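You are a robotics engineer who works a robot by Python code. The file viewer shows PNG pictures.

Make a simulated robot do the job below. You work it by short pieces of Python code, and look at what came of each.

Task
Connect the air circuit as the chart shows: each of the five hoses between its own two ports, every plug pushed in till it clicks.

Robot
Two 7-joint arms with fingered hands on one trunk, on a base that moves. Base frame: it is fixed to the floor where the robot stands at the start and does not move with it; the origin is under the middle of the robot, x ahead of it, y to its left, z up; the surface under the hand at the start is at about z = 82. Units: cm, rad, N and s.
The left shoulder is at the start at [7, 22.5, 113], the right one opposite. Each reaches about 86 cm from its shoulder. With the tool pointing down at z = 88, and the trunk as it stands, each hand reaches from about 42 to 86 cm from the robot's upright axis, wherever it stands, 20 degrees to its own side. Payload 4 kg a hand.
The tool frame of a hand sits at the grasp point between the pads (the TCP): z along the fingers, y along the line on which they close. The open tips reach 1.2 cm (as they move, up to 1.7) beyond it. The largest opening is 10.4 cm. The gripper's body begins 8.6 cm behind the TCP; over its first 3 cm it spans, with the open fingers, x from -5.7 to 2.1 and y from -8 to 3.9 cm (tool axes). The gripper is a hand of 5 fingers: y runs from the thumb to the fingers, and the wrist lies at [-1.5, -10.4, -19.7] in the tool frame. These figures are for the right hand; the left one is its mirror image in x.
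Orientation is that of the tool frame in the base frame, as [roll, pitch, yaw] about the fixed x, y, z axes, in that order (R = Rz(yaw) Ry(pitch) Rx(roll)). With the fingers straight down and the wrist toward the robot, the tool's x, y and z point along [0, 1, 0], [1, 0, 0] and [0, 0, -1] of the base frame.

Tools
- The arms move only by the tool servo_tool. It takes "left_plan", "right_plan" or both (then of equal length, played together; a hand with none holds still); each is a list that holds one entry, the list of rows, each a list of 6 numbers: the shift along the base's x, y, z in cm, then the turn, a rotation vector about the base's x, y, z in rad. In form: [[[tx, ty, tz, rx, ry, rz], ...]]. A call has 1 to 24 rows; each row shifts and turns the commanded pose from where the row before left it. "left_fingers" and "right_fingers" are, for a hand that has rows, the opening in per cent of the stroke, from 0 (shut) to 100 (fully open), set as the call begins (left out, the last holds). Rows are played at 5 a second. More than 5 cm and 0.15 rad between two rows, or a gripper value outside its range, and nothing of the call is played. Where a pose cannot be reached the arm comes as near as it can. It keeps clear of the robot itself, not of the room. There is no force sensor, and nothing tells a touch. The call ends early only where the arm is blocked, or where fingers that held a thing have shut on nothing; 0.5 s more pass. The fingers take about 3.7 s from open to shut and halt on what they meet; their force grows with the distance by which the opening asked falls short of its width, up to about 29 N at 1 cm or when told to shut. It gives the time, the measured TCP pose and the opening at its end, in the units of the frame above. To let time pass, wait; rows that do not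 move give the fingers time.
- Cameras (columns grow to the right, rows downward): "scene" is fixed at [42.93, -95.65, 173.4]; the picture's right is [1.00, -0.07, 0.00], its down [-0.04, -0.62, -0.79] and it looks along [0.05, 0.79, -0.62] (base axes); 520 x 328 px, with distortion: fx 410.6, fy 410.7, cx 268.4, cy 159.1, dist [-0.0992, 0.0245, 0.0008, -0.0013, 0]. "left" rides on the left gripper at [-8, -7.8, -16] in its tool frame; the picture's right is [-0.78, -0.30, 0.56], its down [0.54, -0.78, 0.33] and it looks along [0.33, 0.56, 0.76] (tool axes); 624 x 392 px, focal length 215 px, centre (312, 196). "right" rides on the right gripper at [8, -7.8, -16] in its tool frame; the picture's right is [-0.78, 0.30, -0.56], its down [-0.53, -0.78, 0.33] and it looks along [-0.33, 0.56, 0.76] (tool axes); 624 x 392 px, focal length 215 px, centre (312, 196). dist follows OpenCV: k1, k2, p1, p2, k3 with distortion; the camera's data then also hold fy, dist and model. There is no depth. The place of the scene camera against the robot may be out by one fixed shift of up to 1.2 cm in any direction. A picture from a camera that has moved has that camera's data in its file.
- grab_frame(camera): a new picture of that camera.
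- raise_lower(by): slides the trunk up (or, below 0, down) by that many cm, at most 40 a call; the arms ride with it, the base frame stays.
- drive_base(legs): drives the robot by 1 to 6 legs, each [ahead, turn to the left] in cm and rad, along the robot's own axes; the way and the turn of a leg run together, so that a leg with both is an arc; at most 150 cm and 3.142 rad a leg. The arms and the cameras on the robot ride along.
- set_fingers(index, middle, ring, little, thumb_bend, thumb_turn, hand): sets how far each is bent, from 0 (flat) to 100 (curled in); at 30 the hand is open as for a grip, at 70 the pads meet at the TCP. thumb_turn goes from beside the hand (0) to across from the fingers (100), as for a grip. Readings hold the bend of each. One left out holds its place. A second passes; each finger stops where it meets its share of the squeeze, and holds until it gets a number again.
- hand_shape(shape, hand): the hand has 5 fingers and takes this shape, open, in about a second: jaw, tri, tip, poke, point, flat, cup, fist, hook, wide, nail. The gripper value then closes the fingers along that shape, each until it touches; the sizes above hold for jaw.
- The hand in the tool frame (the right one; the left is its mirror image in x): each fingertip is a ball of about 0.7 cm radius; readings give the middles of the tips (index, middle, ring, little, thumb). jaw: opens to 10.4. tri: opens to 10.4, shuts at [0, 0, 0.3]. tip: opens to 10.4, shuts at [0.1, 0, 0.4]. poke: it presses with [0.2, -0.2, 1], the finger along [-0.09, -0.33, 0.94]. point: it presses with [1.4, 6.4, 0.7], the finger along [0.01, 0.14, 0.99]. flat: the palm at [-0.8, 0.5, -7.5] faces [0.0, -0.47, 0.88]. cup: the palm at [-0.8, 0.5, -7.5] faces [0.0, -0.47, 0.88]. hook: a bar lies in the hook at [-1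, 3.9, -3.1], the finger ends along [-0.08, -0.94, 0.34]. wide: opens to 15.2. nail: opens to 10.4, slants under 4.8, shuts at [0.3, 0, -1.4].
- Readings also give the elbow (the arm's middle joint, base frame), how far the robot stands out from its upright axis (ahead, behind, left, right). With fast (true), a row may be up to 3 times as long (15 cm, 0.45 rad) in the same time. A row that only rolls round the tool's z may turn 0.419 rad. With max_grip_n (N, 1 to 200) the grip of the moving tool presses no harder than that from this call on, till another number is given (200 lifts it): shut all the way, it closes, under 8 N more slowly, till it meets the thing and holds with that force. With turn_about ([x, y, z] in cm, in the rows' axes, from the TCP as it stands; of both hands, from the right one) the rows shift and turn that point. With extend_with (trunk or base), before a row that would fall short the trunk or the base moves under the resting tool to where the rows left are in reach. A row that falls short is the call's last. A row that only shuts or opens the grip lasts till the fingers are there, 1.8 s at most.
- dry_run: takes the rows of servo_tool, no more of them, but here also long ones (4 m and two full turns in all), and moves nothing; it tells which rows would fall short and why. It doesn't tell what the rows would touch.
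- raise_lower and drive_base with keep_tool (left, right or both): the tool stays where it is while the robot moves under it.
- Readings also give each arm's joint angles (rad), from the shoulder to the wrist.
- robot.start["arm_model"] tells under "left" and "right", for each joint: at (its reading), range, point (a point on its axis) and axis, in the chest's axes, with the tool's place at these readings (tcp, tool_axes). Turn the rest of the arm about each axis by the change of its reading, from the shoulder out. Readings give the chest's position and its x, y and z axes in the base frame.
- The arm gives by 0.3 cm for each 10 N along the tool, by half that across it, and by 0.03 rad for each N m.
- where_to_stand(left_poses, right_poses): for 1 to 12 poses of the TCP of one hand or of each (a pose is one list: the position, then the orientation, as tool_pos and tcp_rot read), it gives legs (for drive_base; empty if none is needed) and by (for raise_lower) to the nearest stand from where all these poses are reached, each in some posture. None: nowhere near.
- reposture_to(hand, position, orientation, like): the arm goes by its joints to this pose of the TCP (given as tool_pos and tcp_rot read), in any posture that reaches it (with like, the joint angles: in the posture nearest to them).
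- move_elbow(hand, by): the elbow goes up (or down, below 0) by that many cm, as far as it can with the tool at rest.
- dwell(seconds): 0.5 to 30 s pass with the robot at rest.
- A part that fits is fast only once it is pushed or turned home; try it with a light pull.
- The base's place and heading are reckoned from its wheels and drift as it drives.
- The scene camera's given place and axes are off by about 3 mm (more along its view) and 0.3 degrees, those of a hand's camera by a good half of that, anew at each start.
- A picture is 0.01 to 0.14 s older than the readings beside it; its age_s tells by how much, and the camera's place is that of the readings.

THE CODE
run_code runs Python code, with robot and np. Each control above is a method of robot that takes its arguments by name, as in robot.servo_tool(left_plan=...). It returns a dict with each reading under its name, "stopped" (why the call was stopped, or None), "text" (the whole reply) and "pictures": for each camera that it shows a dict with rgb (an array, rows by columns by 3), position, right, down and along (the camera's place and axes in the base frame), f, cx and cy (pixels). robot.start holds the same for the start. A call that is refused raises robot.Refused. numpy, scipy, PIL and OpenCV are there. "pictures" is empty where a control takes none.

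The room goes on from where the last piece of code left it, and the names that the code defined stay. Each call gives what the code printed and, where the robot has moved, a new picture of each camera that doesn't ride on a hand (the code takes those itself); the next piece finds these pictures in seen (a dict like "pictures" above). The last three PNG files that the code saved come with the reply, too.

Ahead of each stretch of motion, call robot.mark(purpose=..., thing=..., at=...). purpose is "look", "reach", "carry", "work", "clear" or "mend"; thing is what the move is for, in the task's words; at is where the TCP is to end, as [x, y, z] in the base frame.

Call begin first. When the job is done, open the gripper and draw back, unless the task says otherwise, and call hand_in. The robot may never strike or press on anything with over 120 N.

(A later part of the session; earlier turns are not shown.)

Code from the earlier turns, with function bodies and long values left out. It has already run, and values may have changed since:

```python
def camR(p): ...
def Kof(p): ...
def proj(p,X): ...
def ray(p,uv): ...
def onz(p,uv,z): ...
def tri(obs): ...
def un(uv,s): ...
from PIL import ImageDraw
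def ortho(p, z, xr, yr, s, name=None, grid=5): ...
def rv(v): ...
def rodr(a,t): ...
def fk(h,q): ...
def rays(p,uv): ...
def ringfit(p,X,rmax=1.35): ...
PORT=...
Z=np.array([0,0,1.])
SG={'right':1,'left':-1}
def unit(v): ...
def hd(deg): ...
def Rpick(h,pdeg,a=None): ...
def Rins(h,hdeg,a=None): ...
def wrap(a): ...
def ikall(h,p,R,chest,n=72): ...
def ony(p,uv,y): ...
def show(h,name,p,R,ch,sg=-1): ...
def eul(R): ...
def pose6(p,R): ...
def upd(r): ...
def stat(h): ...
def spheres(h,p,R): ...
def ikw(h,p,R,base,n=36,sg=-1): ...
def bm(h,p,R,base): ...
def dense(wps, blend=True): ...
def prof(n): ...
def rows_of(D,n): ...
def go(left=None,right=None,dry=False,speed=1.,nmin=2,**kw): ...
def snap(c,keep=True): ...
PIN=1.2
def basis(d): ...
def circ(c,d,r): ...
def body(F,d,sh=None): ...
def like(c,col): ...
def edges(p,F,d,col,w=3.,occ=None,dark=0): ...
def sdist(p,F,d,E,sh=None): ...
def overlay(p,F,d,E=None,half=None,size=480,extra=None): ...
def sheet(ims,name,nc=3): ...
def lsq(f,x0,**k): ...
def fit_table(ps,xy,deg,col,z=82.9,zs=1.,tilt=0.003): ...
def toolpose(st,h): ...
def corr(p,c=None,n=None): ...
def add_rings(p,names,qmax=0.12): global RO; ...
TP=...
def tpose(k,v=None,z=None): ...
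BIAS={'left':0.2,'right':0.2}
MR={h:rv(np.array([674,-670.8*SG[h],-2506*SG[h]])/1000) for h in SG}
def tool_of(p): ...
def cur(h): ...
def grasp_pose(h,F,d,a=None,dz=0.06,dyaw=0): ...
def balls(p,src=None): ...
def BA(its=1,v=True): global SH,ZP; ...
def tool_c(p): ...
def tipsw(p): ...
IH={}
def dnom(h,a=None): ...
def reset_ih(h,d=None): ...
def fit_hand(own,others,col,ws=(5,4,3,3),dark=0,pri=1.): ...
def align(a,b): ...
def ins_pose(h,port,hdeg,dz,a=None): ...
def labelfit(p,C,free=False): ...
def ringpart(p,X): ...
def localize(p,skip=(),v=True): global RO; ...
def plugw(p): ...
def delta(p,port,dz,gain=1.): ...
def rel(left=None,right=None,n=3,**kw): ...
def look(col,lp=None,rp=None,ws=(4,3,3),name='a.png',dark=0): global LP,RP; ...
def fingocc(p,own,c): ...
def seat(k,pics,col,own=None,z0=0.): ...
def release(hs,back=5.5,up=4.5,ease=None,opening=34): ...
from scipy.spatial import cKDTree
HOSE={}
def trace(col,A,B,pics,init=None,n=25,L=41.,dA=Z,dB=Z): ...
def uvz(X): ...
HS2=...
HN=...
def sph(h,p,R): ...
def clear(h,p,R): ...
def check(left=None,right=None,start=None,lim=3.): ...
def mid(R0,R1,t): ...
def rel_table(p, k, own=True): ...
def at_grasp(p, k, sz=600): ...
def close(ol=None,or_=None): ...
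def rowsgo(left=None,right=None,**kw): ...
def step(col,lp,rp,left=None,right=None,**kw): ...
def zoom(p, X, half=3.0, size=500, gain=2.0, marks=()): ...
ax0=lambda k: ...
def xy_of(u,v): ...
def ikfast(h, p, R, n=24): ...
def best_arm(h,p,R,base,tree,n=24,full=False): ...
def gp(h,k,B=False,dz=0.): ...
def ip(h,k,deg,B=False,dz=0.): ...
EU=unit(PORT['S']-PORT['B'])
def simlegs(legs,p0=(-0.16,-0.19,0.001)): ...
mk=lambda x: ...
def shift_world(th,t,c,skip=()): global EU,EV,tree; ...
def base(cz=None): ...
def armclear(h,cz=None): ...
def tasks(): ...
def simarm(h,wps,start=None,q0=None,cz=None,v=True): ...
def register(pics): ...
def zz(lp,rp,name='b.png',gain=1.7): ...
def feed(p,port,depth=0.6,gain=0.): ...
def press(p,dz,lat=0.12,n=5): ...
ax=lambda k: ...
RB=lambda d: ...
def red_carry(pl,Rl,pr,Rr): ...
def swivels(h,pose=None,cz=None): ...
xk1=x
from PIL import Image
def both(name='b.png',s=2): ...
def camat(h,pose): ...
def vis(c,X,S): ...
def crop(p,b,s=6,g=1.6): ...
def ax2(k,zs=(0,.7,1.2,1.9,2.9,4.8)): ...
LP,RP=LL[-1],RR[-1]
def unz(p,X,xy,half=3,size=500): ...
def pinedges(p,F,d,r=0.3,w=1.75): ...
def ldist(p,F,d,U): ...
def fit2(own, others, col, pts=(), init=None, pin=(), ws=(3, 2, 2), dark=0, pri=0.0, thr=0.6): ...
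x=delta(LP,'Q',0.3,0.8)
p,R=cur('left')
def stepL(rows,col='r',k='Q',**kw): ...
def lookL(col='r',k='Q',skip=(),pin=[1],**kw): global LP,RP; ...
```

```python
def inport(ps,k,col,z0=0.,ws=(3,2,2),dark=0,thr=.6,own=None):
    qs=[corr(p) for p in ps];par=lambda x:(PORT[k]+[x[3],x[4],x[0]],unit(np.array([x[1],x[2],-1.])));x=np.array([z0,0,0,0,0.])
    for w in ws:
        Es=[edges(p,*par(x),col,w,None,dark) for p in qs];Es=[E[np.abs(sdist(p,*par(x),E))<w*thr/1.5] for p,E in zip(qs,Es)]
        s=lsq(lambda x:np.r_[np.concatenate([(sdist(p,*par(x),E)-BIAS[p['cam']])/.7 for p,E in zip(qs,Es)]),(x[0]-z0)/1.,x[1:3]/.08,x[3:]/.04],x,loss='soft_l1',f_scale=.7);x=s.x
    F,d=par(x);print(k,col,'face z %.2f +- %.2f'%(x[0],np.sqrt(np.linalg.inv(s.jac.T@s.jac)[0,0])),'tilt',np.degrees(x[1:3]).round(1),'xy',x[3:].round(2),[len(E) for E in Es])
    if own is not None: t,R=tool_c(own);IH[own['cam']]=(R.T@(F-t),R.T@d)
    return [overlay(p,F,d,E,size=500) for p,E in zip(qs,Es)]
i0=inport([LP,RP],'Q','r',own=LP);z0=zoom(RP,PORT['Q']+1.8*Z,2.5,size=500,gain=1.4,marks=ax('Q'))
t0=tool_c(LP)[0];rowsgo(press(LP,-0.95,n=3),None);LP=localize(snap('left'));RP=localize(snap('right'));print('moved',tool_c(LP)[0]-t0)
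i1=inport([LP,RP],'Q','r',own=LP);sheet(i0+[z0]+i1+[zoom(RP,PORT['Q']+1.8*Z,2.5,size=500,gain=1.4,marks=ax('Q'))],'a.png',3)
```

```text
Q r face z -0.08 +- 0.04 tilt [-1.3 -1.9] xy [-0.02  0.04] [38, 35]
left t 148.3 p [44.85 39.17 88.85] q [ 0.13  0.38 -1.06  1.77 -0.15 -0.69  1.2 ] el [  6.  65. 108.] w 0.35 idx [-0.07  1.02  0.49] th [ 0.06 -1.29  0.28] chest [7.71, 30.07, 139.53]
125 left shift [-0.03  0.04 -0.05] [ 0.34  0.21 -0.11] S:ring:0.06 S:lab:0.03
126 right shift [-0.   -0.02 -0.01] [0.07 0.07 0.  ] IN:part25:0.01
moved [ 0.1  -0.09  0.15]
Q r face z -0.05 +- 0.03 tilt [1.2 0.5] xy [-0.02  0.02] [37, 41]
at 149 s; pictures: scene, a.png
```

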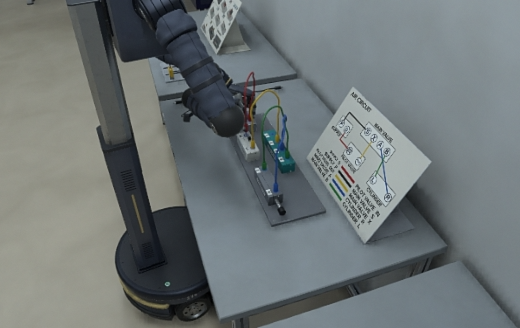

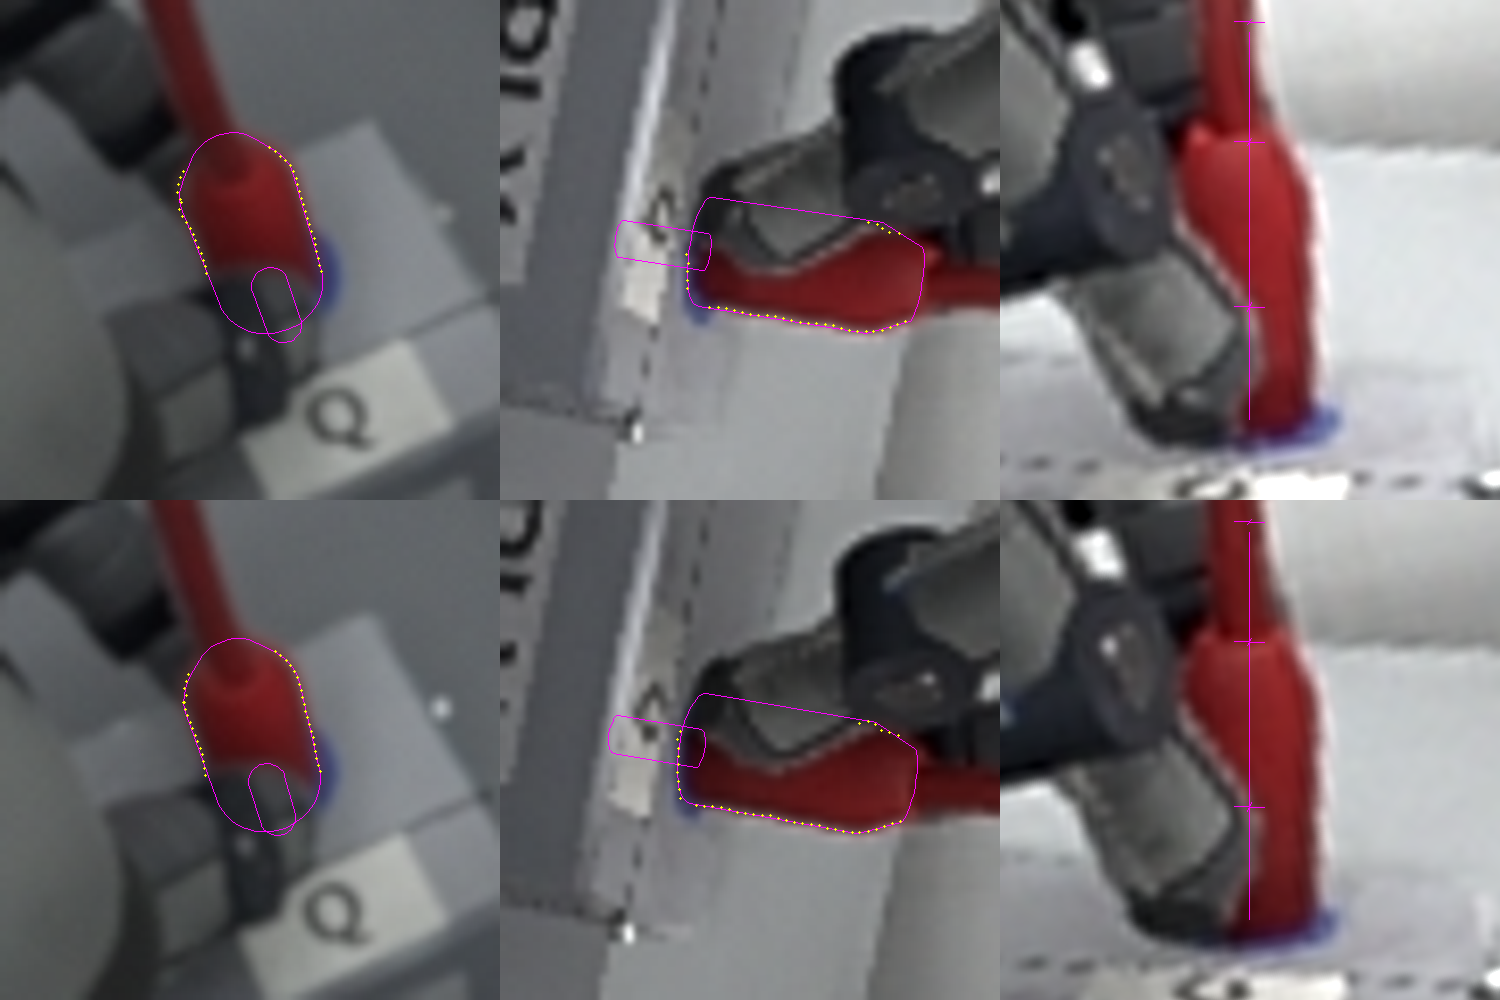

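```python
SP=snap('scene')
FR,dR=plugw(RP)
Xr=trace('r',PORT['Q']+3*Z,FR-3*dR,[LP,RP,SP])
def drawon(p,Xs,s=2,cols=None):
    im=Image.fromarray(p['rgb']).resize((p['rgb'].shape[1]*s,p['rgb'].shape[0]*s),Image.BICUBIC);dr=ImageDraw.Draw(im)
    for X in Xs:
        q=corr(p);X=np.atleast_2d(X);X=X[(X-q['position'])@q['along']>1]
        for u,v in (proj(q,X)+.5)*s: dr.ellipse([u-2,v-2,u+2,v+2],fill=(0,255,255))
    return im
im=Image.new('RGB',(1248,784*2));im.paste(drawon(LP,[Xr,sph('right',*tool_c(RP))[0]]),(0,0));im.paste(drawon(RP,[Xr,sph('left',*tool_c(LP))[0]]),(0,784));im.save('b.png')
print(HS2); print(TP, xk1)
```

```text
r len 41.2 res 0.47 [[44.8, 38.7, 90.3], [44.9, 38.8, 93.7], [44.9, 38.7, 97.1], [44.0, 38.5, 100.3], [44.1, 38.2, 103.7], [45.1, 37.4, 106.8], [45.9, 35.5, 109.3], [44.3, 33.0, 108.7], [42.8, 32.4, 105.8], [42.4, 31.4, 102.5], [42.6, 29.8, 99.3], [43.0, 28.8, 95.9], [43.1, 28.9, 92.3]]
[[  8.7   -8.9  -17.5    2.3 ]
 [ -1.5  -10.4  -19.7    4.5 ]
 [ -1.5   -5.   -12.5    4.4 ]
 [ -1.5   -1.    -9.5    3.5 ]
 [  0.5   -3.5   -6.     2.  ]
 [  0.8    2.    -8.     1.4 ]
 [ -4.9    1.    -8.8    1.3 ]
 [ -1.    -0.4   -3.7    0.85]
 [ -2.6   -0.8   -4.2    0.85]
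 [ -4.    -0.7   -4.8    0.85]
 [ -2.9    2.2   -3.1    0.95]
 [ -4.5    1.5   -4.1    0.95]
 [ -1.1    2.7   -2.8    0.95]
 [  0.     2.4    0.4    0.75]
 [  0.    -2.5    0.3    0.8 ]
 [  0.     3.6   -1.2    0.9 ]
 [  0.2    4.6   -3.6    1.1 ]
 [  0.    -3.4   -1.8    1.  ]
 [  0.    -4.    -4.2    1.2 ]
 [  4.    -8.5  -17.     1.5 ]]
{'g1': array([31.59, 17.22,  1.66]), 'g2': array([ 41.09, -27.36,  -1.23]), 'b1': array([24.47, 14.  ,  2.11]), 'b2': array([ 47.17, -25.63,  -1.15]), 'y1': array([78.69, 29.34, -1.24]), 'r2': array([62.47, 60.5 ,  0.11]), 'r1': array([17.07, 55.1 ,  3.25]), 'k1': array([14.18, 62.03,  3.26]), 'k2': array([58.23, 72.7 ,  0.24]), 'y2': array([64.29, 72.78,  1.88])} [14.   61.97 82.76  3.39  0.  ]
at 149 s; pictures: b.png
```

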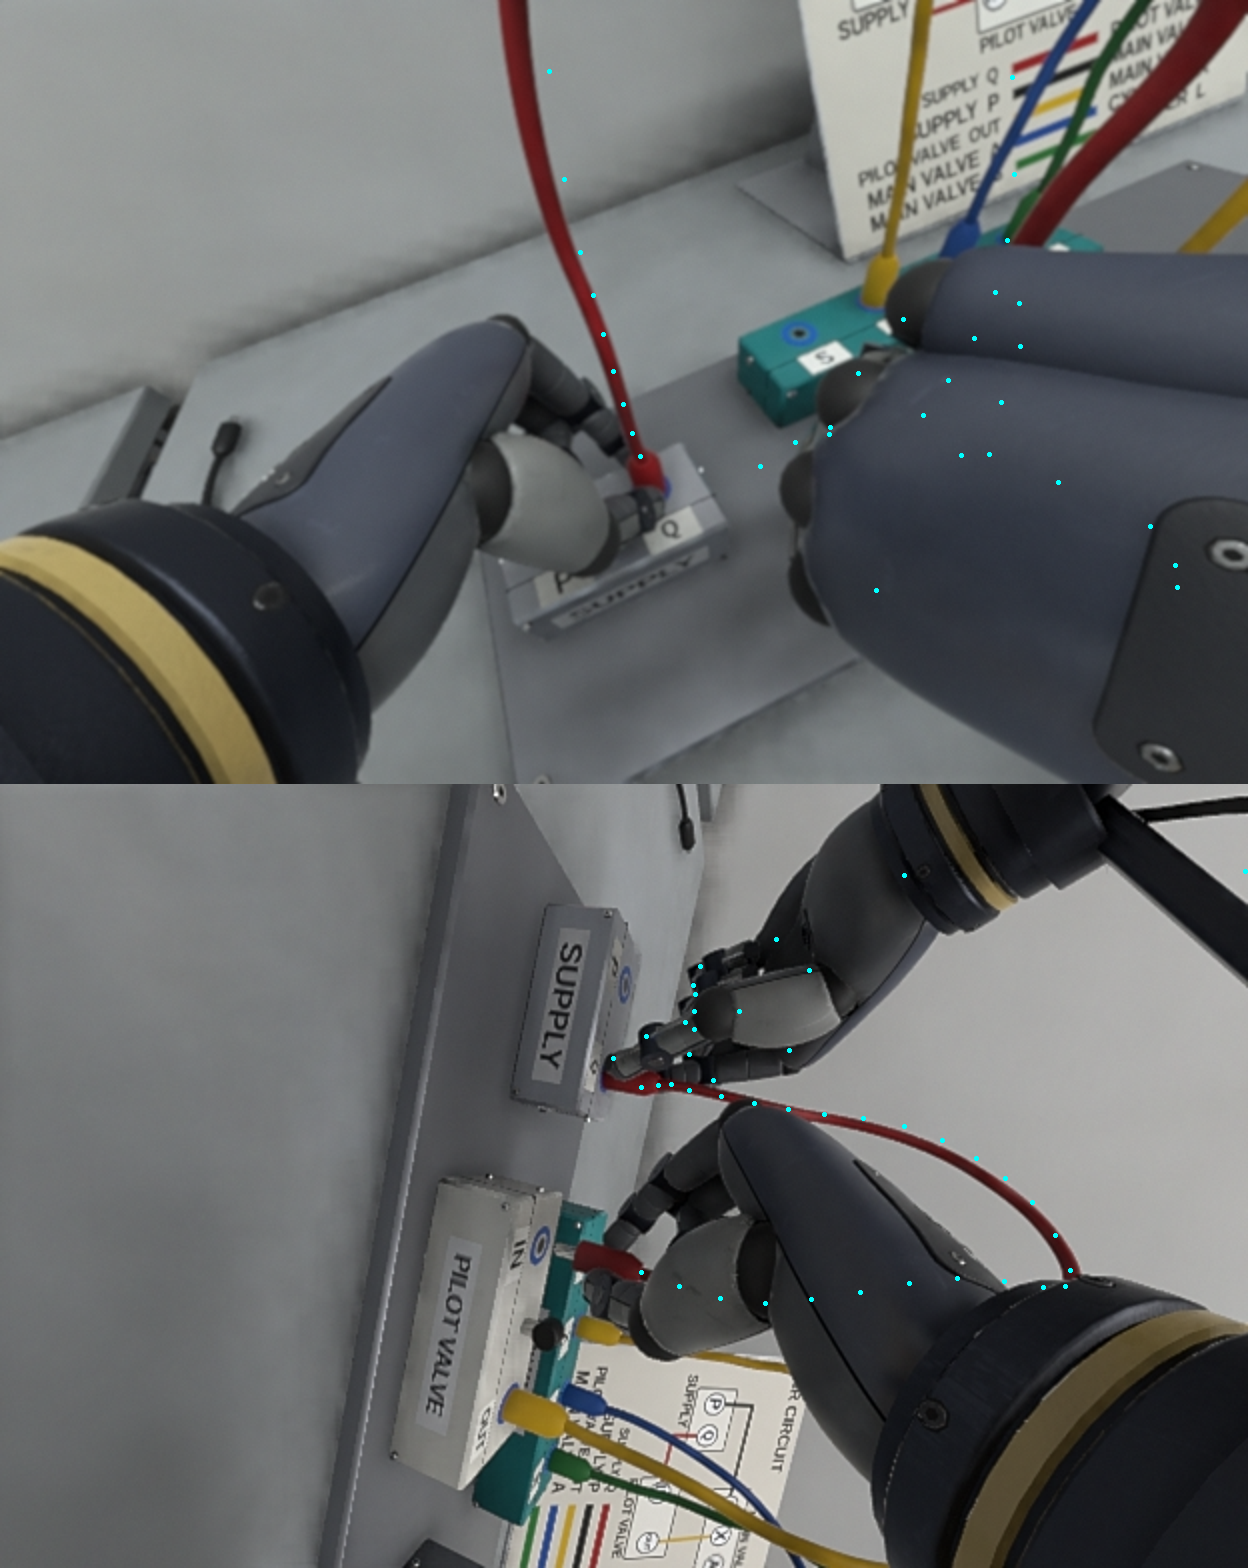

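```python
HOSE['r']=Xr;tree=cKDTree(np.concatenate(list(HOSE.values())))
p,R=cur('left');b=unit(np.r_[-R[:2,2],0]);S0=(p+4*b+3.8*Z,R);print(S0[0])
GL=gp('left','k2');HK=(GL[0]+5.5*Z,GL[1])
for V in [([51,51,95],Rins('left',-150,np.radians(55))),([52,50,94.5],Rins('left',-160,np.radians(50))),([54,52,94],Rins('left',-150,np.radians(55))),([53,54,95],Rins('left',-165,np.radians(58)))]:
    W=[([47,47,95],Rins('left',-110,np.radians(60))),(np.array(V[0],float),V[1])];c=camat('left',W[-1])
    print(c.round(0),np.linalg.norm(c-PORT['IN']).round(0),vis(c,PORT['IN']+.8*Z,sph('right',*cur('right'))),vis(c,PORT['IN']+.8*Z,sph('left',*W[-1])), 'Qplug',vis(c,PORT['IN']+.8*Z,(np.r_[Xr[:8],[PORT['Q']+Z]],np.full(9,.7))))
    check(W,None,start={'left':S0},lim=4);q=simarm('left',[S0]+W)
    simarm('left',[([55,63,96],mid(GL[1],Rins('left',187),.55)),HK],start=W[-1],q0=q,cz=136)
```

```text
[43.17 42.78 92.67]
[ 49.  59. 113.] 40.0 (-0.28, 'itip') (3.57, 'cam') Qplug (-0.09, 'palm')
clear: left box 3.9 ttip @0.00; left hose r 3.3 itip @0.00
left arm-hose 15.8 @0.00 el [  6.  65. 109.] | end el [ 28.  69. 122.] q [ 0.99  0.24 -1.37  0.79  2.02 -1.31 -0.96] | min elbow z 109 margin 0.59 err 0.000
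left arm-hose 31.0 @0.00 el [ 27.  71. 120.] | end el [ 13.  77. 114.] q [ 0.61  0.65 -0.96  1.14  1.99 -0.56 -2.39] | min elbow z 114 margin 0.61 err 0.000
[ 53.  59. 112.] 40.0 (-0.29, 'itip') (3.6, 'cam') Qplug (0.73, 'palm')
clear: left box 3.9 ttip @0.00; left hose r 3.3 itip @0.00
left arm-hose 15.8 @0.00 el [  6.  65. 109.] | end el [ 33.  61. 123.] q [ 1.09 -0.25 -1.27  0.03  1.92 -1.67 -1.42] | min elbow z 109 margin 0.00 err 0.848
left arm-hose 25.0 @0.00 el [ 35.  58. 122.] | end el [ 30.  70. 123.] q [ 1.1   0.2  -0.19  0.03  1.57 -1.23 -3.  ] | min elbow z 120 margin 0.00 err 1.100
[ 52.  60. 112.] 41.0 (-0.22, 'itip') (3.52, 'cam') Qplug (0.34, 'palm')
clear: left box 3.9 ttip @0.00; left hose r 3.3 itip @0.00
left arm-hose 15.8 @0.00 el [  6.  65. 109.] | end el [ 32.  63. 123.] q [ 1.04  0.01 -1.34  0.29  2.04 -1.44 -1.19] | min elbow z 109 margin 0.25 err 0.000
left arm-hose 31.0 @0.00 el [ 30.  68. 120.] | end el [ 13.  77. 114.] q [ 0.61  0.65 -0.96  1.14  1.99 -0.56 -2.39] | min elbow z 114 margin 0.56 err 0.028
[ 53.  62. 113.] 43.0 (-0.2, 'itip') (3.57, 'cam') Qplug (0.25, 'palm')
clear: left box 3.9 ttip @0.00; left hose r 3.3 itip @0.00
left arm-hose 15.8 @0.00 el [  6.  65. 109.] | end el [ 33.  62. 125.] q [ 1.12 -0.2  -1.41  0.03  2.   -1.67 -1.55] | min elbow z 109 margin 0.00 err 0.190
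left arm-hose 26.9 @0.00 el [ 35.  59. 123.] | end el [ 30.  70. 123.] q [ 1.1   0.2  -0.19  0.03  1.57 -1.23 -3.  ] | min elbow z 119 margin 0.00 err 1.094
at 149 s; pictures: none, as the robot has not moved
```

```python
def sphc(h,p,R):
    S=HS2.copy()
    for n,v in {'itip':(0.2,.95,.3,.75),'idip':(.2,2.2,-1.3,.9),'ipip':(.3,3.4,-3.6,1.1),'ttip':(0,-1.3,.2,.8),'tip2':(0,-2.5,-1.8,1.),'mcp1':(.8,2.6,-8,1.6)}.items(): S[HN.index(n)]=v
    S[:,0]*=SG[h];return S[:,:3]@R.T+p,S[:,3]
def vcam(h,pose):
    q=dict(LP if h=='left' else RP);q['position']=camat(h,pose);M=MR[h]@pose[1].T;q['right'],q['down'],q['along']=M;return q
W=[(np.array([46,48,94.]),Rins('left',-110,np.radians(60))),(np.array([49,55,94.]),Rins('left',-150,np.radians(62))),(np.array([55,66,92.]),mid(GL[1],Rins('left',187),.45)),HK]
check(W,None,start={'left':S0},lim=4);simarm('left',[S0]+W)
D=dense([S0]+W);SRc=sphc('right',*cur('right'));QH=(PORT['Q']+np.arange(.5,10,.5)[:,None]*Z,np.where(np.arange(.5,10,.5)<3,.72,.33))
for i in range(0,400,20):
    ps=(D[1][i],D[2][i].as_matrix());q=vcam('left',ps);c=q['position'];X=PORT['IN']+.8*Z;uv=proj(q,[X,X+[1,0,0]])
    print(i,ps[0].round(1),c.round(0),'uv',uv[0].round(0),'px/cm %.1f'%np.linalg.norm(uv[1]-uv[0]),vis(c,X,SRc),vis(c,X+Z,SRc),vis(c,X,sph('left',*ps)),'Q',vis(c,X,QH)[0])
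```

```text
clear: left box 3.9 ttip @0.00; left hose r 3.3 itip @0.00
left arm-hose 15.8 @0.00 el [  6.  65. 109.] | end el [ 14.  75. 117.] q [ 0.6   0.58 -0.94  0.99  2.08 -0.58 -2.56] | min elbow z 109 margin 0.44 err 0.000
0 [43.2 42.8 92.7] [ 33.  41. 109.] uv [461. 233.] px/cm 9.9 (0.39, 'palm') (0.17, 'itip') (3.42, 'cam') Q 7.14
20 [43.8 44.  93. ] [ 34.  44. 110.] uv [463. 222.] px/cm 9.7 (0.14, 'idip') (0.01, 'itip') (3.42, 'cam') Q 6.11
40 [44.5 45.3 93.3] [ 36.  46. 111.] uv [462. 209.] px/cm 9.4 (-0.27, 'ipip') (-0.14, 'itip') (3.43, 'cam') Q 5.11
60 [45.2 46.6 93.6] [ 37.  49. 111.] uv [458. 197.] px/cm 8.9 (-0.55, 'idip') (-0.35, 'pip2') (3.44, 'cam') Q 4.14
80 [45.9 47.8 93.9] [ 39.  51. 112.] uv [452. 183.] px/cm 8.4 (-0.6, 'idip') (-0.58, 'idip') (3.45, 'cam') Q 3.3
100 [46.5 49.1 94. ] [ 40.  53. 112.] uv [444. 168.] px/cm 7.9 (-0.4, 'idip') (-0.67, 'idip') (3.47, 'cam') Q 2.61
120 [47.1 50.5 94. ] [ 41.  56. 112.] uv [435. 152.] px/cm 7.5 (-0.17, 'idip') (-0.58, 'idip') (3.48, 'cam') Q 2.08
140 [47.6 51.8 94. ] [ 42.  58. 112.] uv [423. 138.] px/cm 7.1 (0.05, 'idip') (-0.41, 'idip') (3.49, 'cam') Q 1.61
160 [48.2 53.2 94. ] [ 44.  60. 112.] uv [409. 125.] px/cm 6.7 (0.25, 'idip') (-0.28, 'itip') (3.5, 'cam') Q 1.18
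180 [48.9 54.6 93.9] [ 45.  61. 112.] uv [397. 112.] px/cm 6.4 (0.42, 'idip') (-0.23, 'itip') (3.51, 'cam') Q 0.87
200 [49.8 56.4 93.7] [ 45.  63. 111.] uv [390.  95.] px/cm 6.4 (0.55, 'idip') (-0.17, 'itip') (3.49, 'cam') Q 0.77
220 [50.8 58.4 93.4] [ 45.  65. 111.] uv [387.  73.] px/cm 6.6 (0.67, 'idip') (-0.11, 'itip') (3.44, 'cam') Q 0.84
240 [52.  60.5 93. ] [ 44.  66. 110.] uv [383.  47.] px/cm 6.9 (0.79, 'itip') (-0.03, 'itip') (3.39, 'cam') Q 0.96
260 [53.1 62.5 92.6] [ 44.  68. 109.] uv [374.  20.] px/cm 7.3 (0.89, 'itip') (0.05, 'itip') (3.34, 'cam') Q 1.06
280 [54.2 64.5 92.2] [ 44.  70. 108.] uv [361.  -7.] px/cm 7.9 (0.99, 'itip') (0.13, 'itip') (3.29, 'cam') Q 1.17
300 [55.  66.2 91.7] [ 43.  71. 106.] uv [348. -36.] px/cm 8.8 (1.1, 'itip') (0.22, 'itip') (3.23, 'cam') Q 1.36
320 [55.7 67.7 91.1] [ 42.  72. 104.] uv [334. -70.] px/cm 10.2 (1.21, 'itip') (0.31, 'itip') (3.16, 'cam') Q 1.6
340 [56.2 68.9 90.5] [ 41.  73. 102.] uv [ 319. -107.] px/cm 12.2 (1.33, 'itip') (0.41, 'itip') (3.09, 'cam') Q 1.75
360 [56.7 70.1 89.8] [40. 74. 99.] uv [ 296. -147.] px/cm 14.7 (1.45, 'itip') (0.52, 'itip') (3.02, 'cam') Q 1.69
380 [57.2 71.4 89.1] [39. 75. 96.] uv [ 266. -187.] px/cm 17.7 (1.57, 'itip') (0.62, 'itip') (2.95, 'cam') Q 1.73
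at 149 s; pictures: none, as the robot has not moved
```

```python
VP=(D[1][228],D[2][228].as_matrix())
robot.mark(purpose='clear',thing='red plug in supply Q',at=[float(x) for x in S0[0]])
release(['left'],back=4,up=4,ease={'left':-0.25},opening=31)
robot.mark(purpose='reach',thing='black hose, far plug',at=[float(x) for x in VP[0]])
go([W[0],W[1],VP],None)
LP=localize(snap('left'),skip=('Q',));RP=localize(snap('right'))
sheet([zoom(LP,PORT['IN']+1.5*Z,3,size=600,gain=1.7,marks=ax2('IN')),zoom(RP,PORT['IN']+1.5*Z,3,size=600,gain=1.4,marks=ax2('IN')),zoom(RP,PORT['Q']+1.5*Z,3,size=600,gain=1.4,marks=ax('Q'))],'a.png',3);both()
```

```text
left t 151.1 p [43.17 42.97 92.77] q [ 0.13  0.52 -1.03  1.95 -0.05 -0.75  1.18] el [  4.  69. 110.] w 3.22 idx [0.02 2.45 0.45] th [-0.08 -2.43  0.31] chest [7.82, 29.99, 139.49]
left err [-0.18 -0.13  0.18] [0.007, 0.0, -0.004]
left t 154.4 p [51.12 59.09 93.4 ] q [ 1.01  0.45 -1.43  1.03  1.94 -1.12 -1.2 ] el [ 24.  75. 123.] w 3.22 idx [0.   2.3  0.39] th [-0.08 -2.43  0.31] chest [7.84, 29.98, 139.45]
128 no landmarks
129 right shift [-0.01 -0.02 -0.02] [ 0.08  0.11 -0.  ] IN:part22:0.01
at 155 s; pictures: scene, a.png, b.png
```

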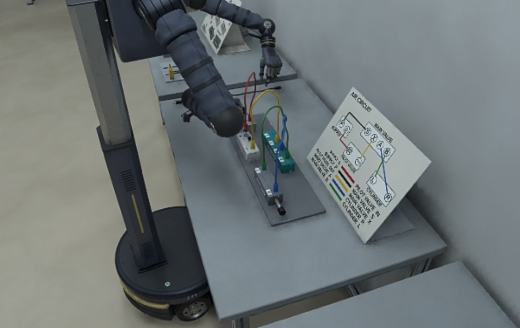

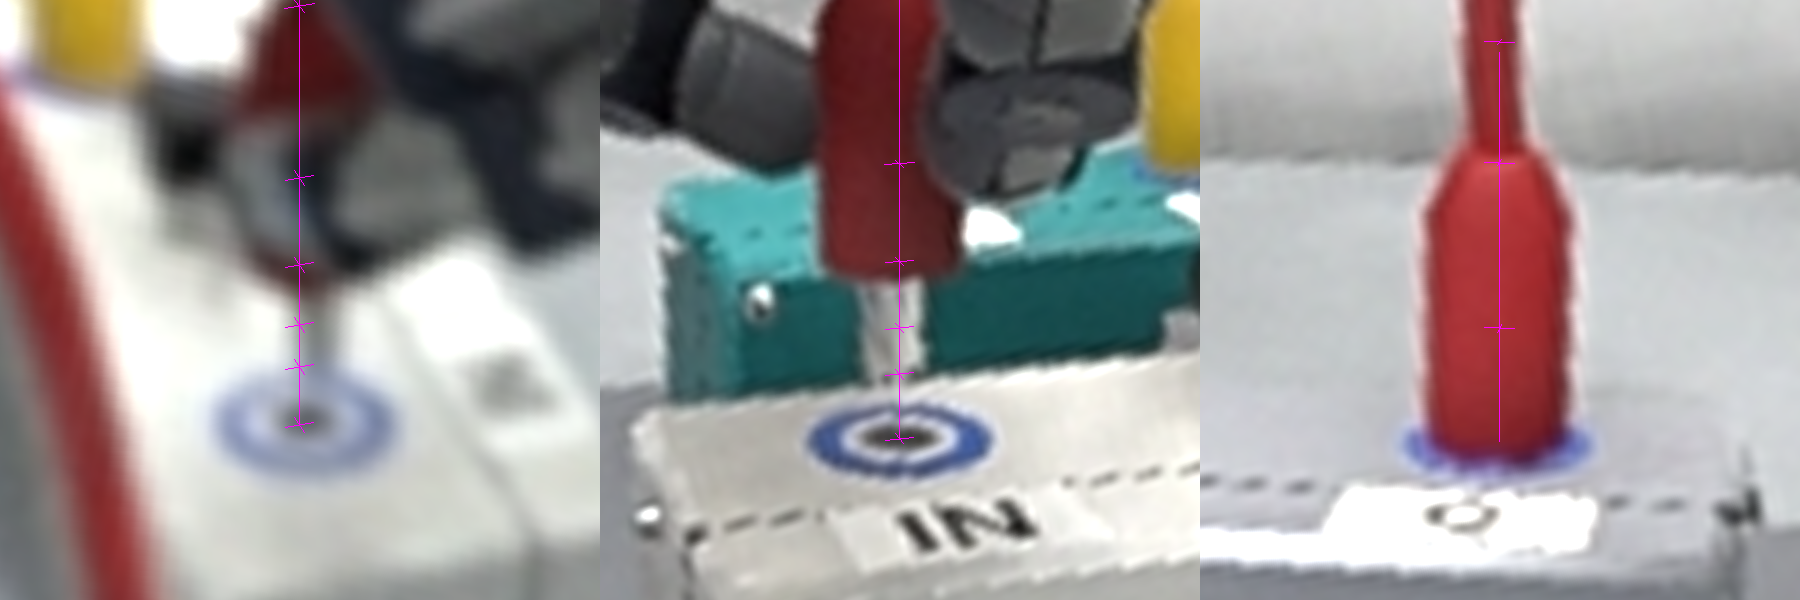

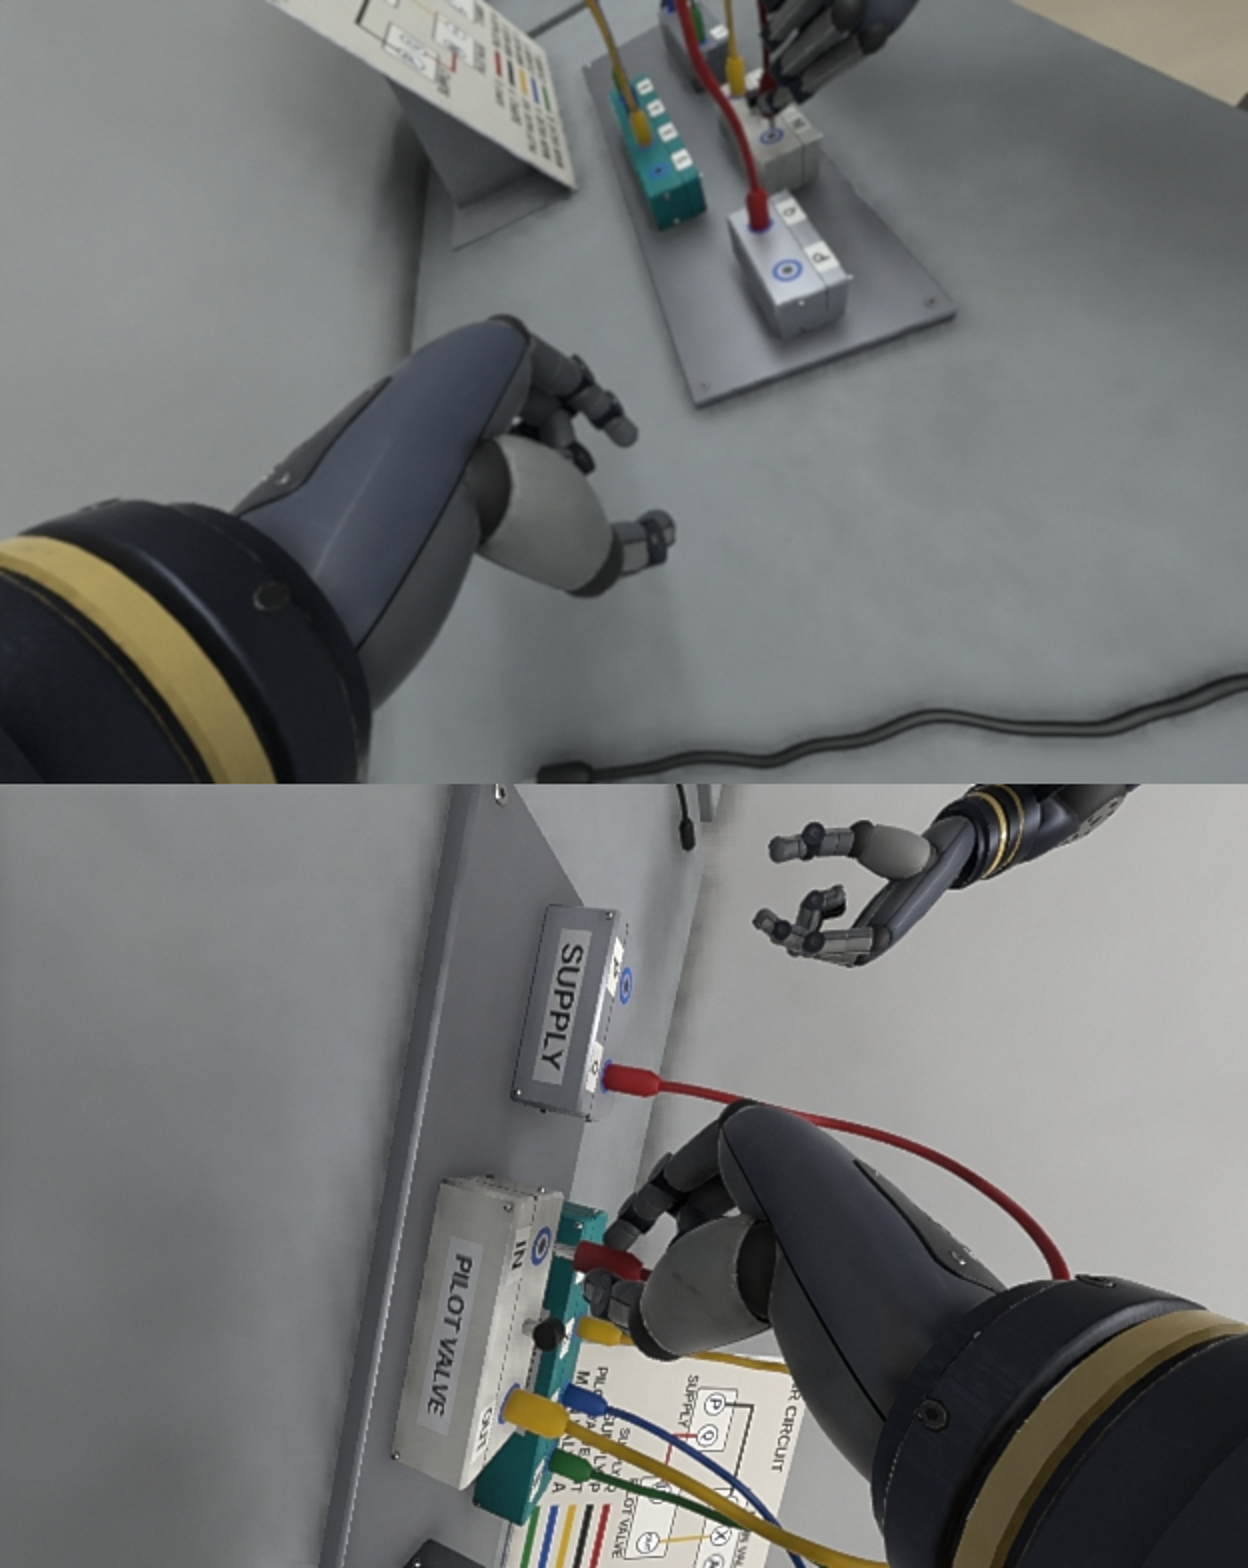

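```python
def setih(p,tip,d):
    t,R=tool_c(p);d=unit(np.array(d,float));IH[p['cam']]=(R.T@(np.array(tip)-PIN*d-t),R.T@d);print(IH[p['cam']][0],IH[p['cam']][0]+PIN*IH[p['cam']][1])
setih(RP,PORT['IN']+[-.03,.05,.64],[0,-.03,-1])
robot.mark(purpose='work',thing='red plug, push into pilot valve IN',at=[float(x) for x in cur('right')[0]-1.85*Z])
def stepR(rows,k='IN'):
    global LP,RP
    t0=tool_c(RP)[0];rowsgo(None,rows);LP=snap('left');RP=localize(snap('right'),skip=('Q',))
    print('cmd',np.sum([x[:3] for x in rows],axis=0),'moved',tool_c(RP)[0]-t0)
    sheet([zoom(LP,PORT[k]+1.5*Z,3,size=600,gain=1.7,marks=ax(k)),zoom(RP,PORT[k]+1.5*Z,3,size=600,gain=1.4,marks=ax(k)),zoom(RP,PORT[k]+1.5*Z-2*EU,6,size=600,gain=1.4)],'a.png',3)
stepR(feed(RP,'IN',.6,0.))
```

```text
[ 1.09 -0.17  1.6 ] [ 2.   -0.17  2.37]
right t 156.4 p [42.44 29.26 89.6 ] q [ 0.33  0.64 -1.71  1.99 -0.76 -1.51  0.7 ] el [ 38.  -1. 113.] w 1.32 idx [0.69 0.61 0.18] th [ 0.06 -0.79  0.11] chest [7.8, 30.01, 139.45]
131 no landmarks
cmd [ 0.03 -0.05 -1.24] moved [-0.23 -0.12 -1.39]
at 157 s; pictures: scene, a.png
```

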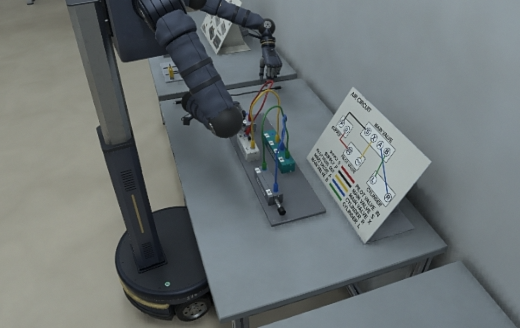

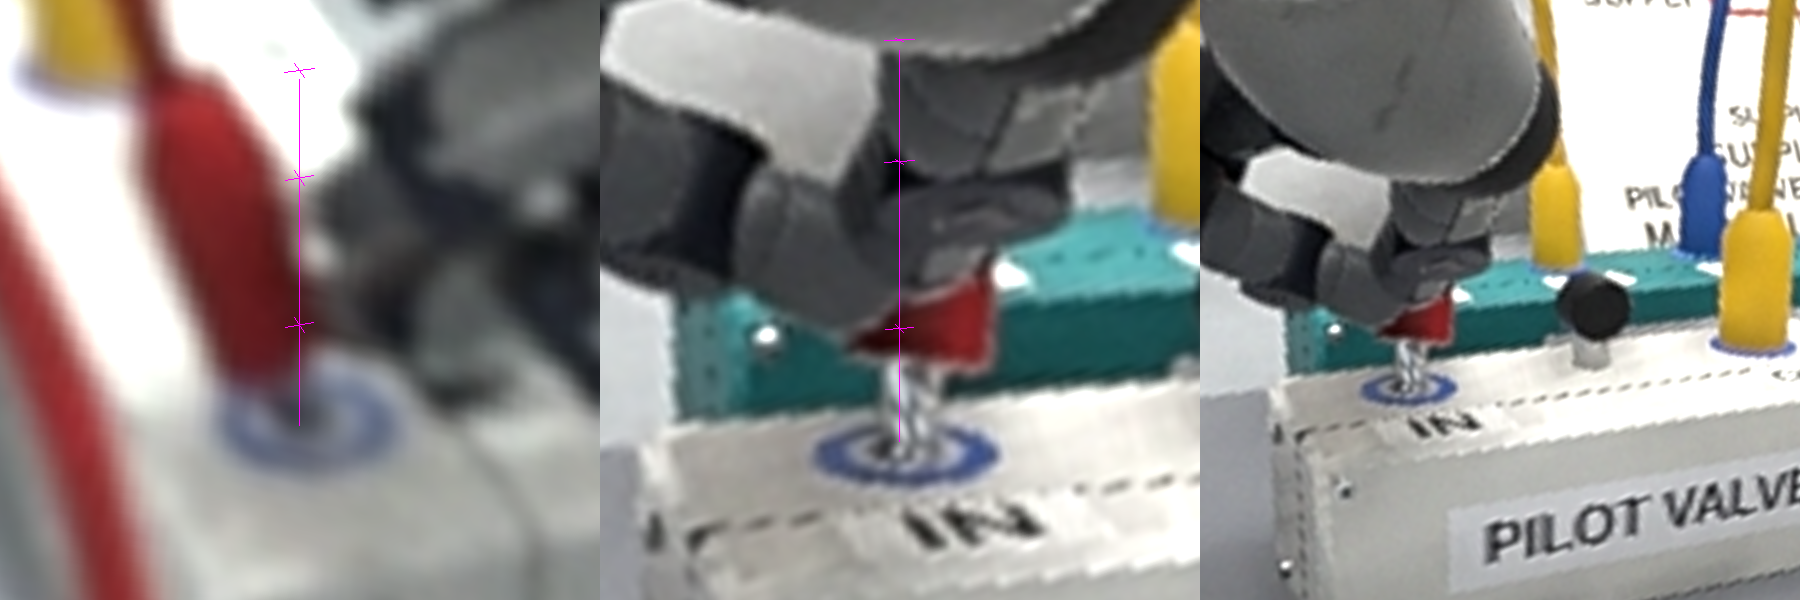

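```python
LP=snap('left');RP=snap('right');SP=snap('scene');k='IN'
sheet([zoom(LP,PORT[k]+1.5*Z,3,size=600,gain=1.7,marks=ax(k)),zoom(RP,PORT[k]+1.5*Z,3,size=600,gain=1.4,marks=ax(k)),zoom(SP,PORT[k]+8*Z,18,size=600,gain=1.4)],'a.png',3);both()
```

```text
at 158 s; pictures: a.png, b.png
```

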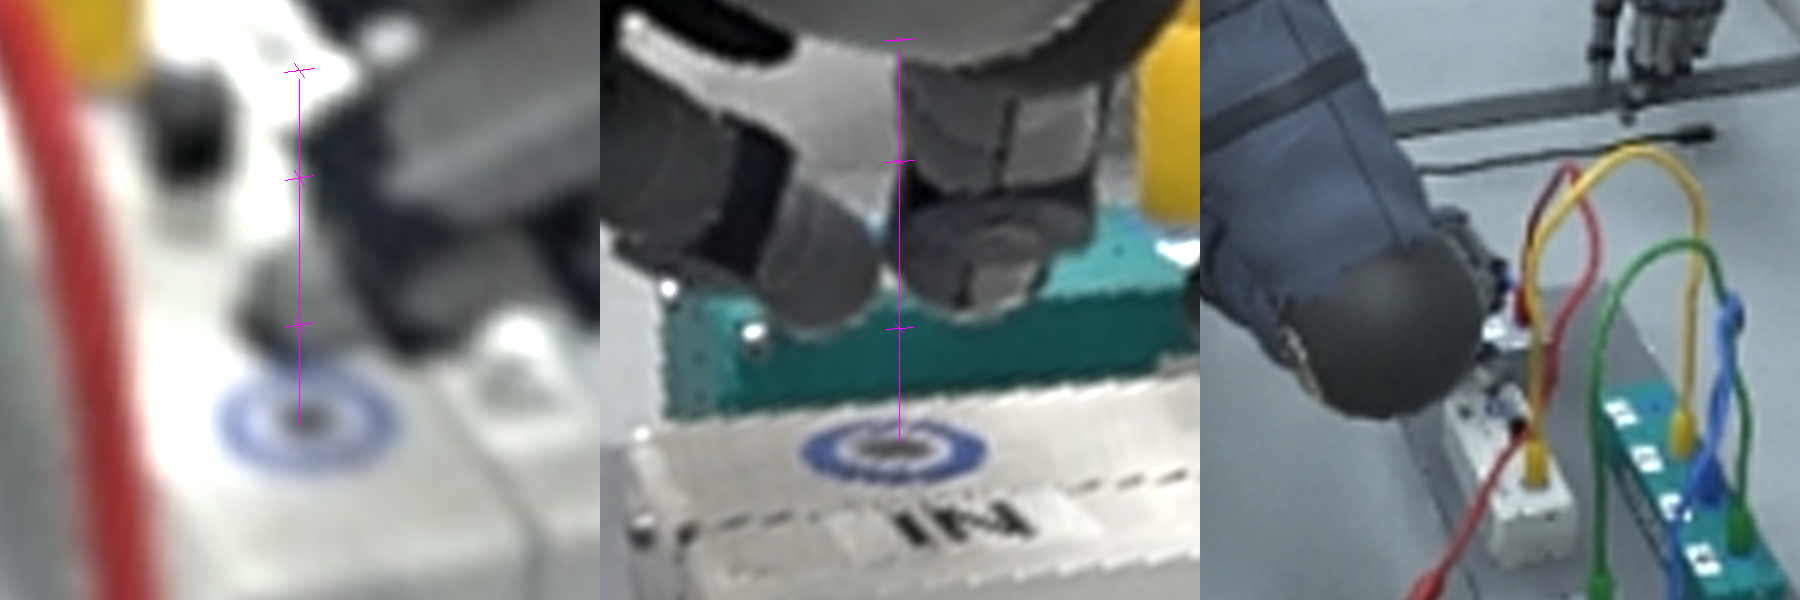

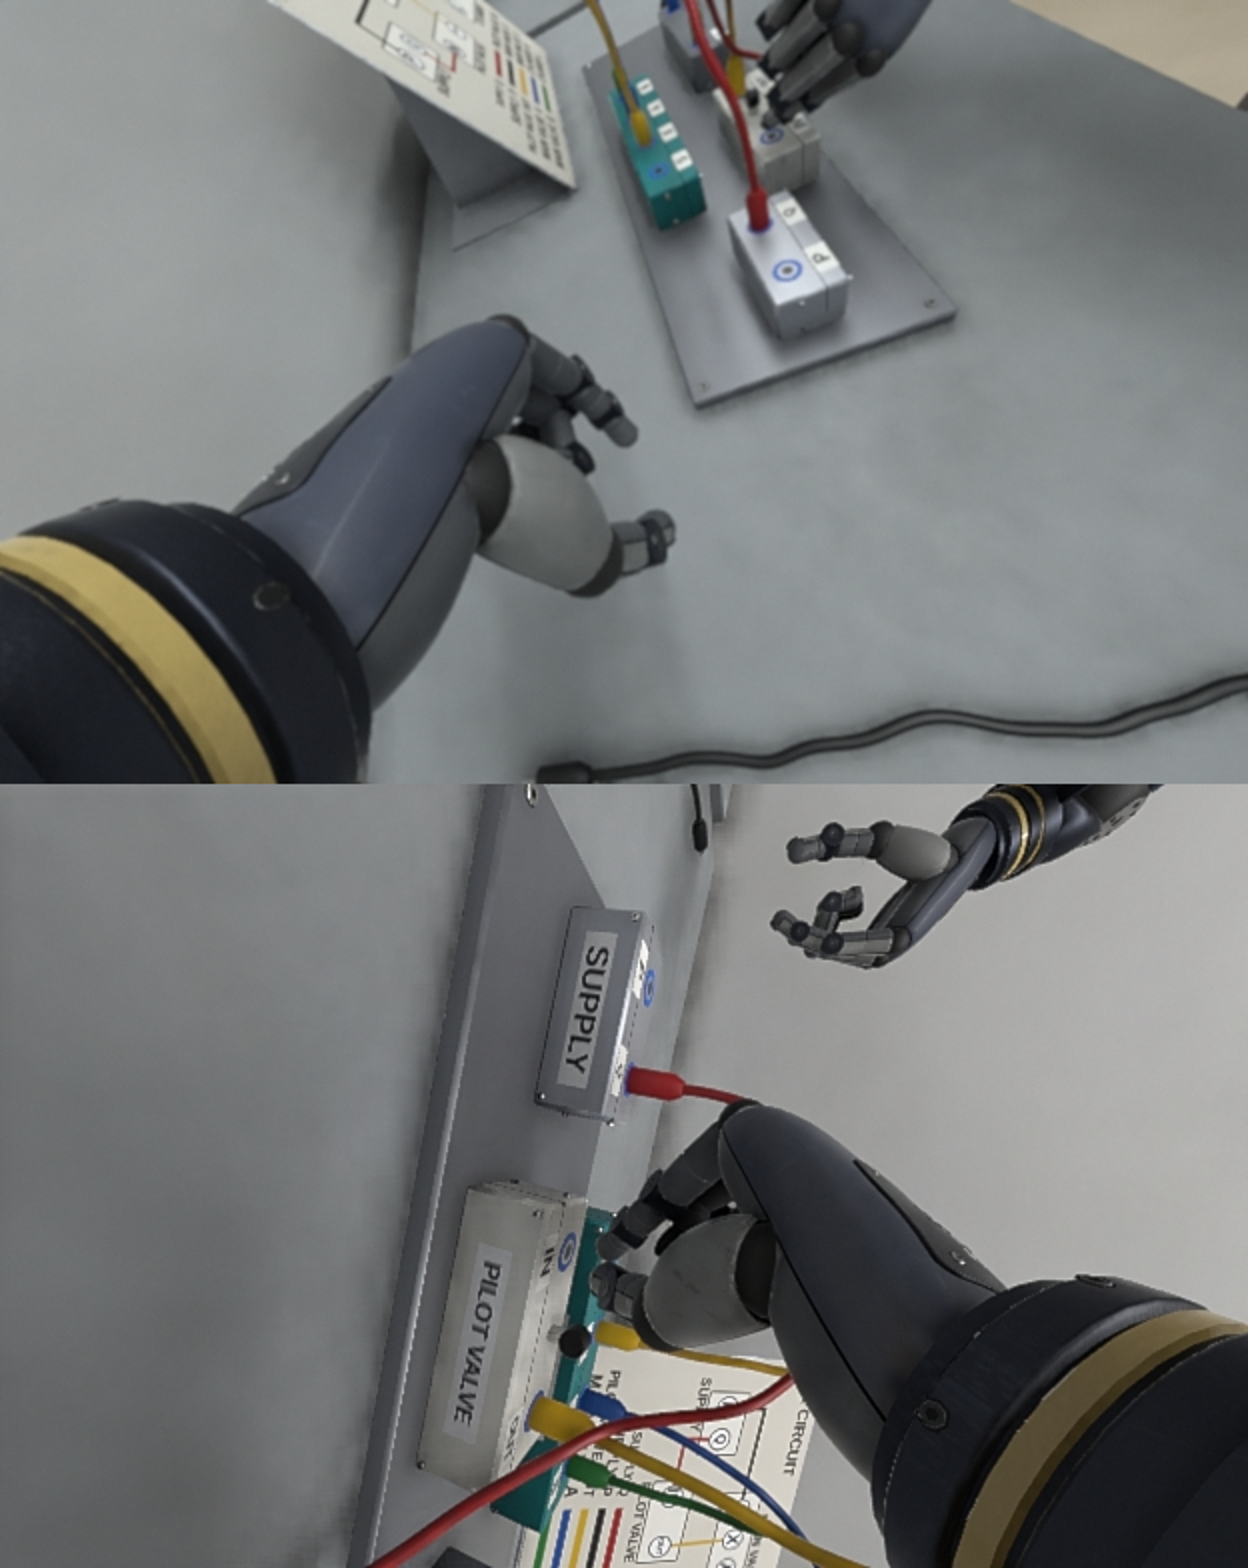

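```python
LP=snap('left');RP=snap('right');SP=snap('scene')
sheet([zoom(SP,PORT['OUT']+4*Z,26,size=1000,gain=1.4)],'a.png',1);both()
```

```text
at 158 s; pictures: a.png, b.png
```

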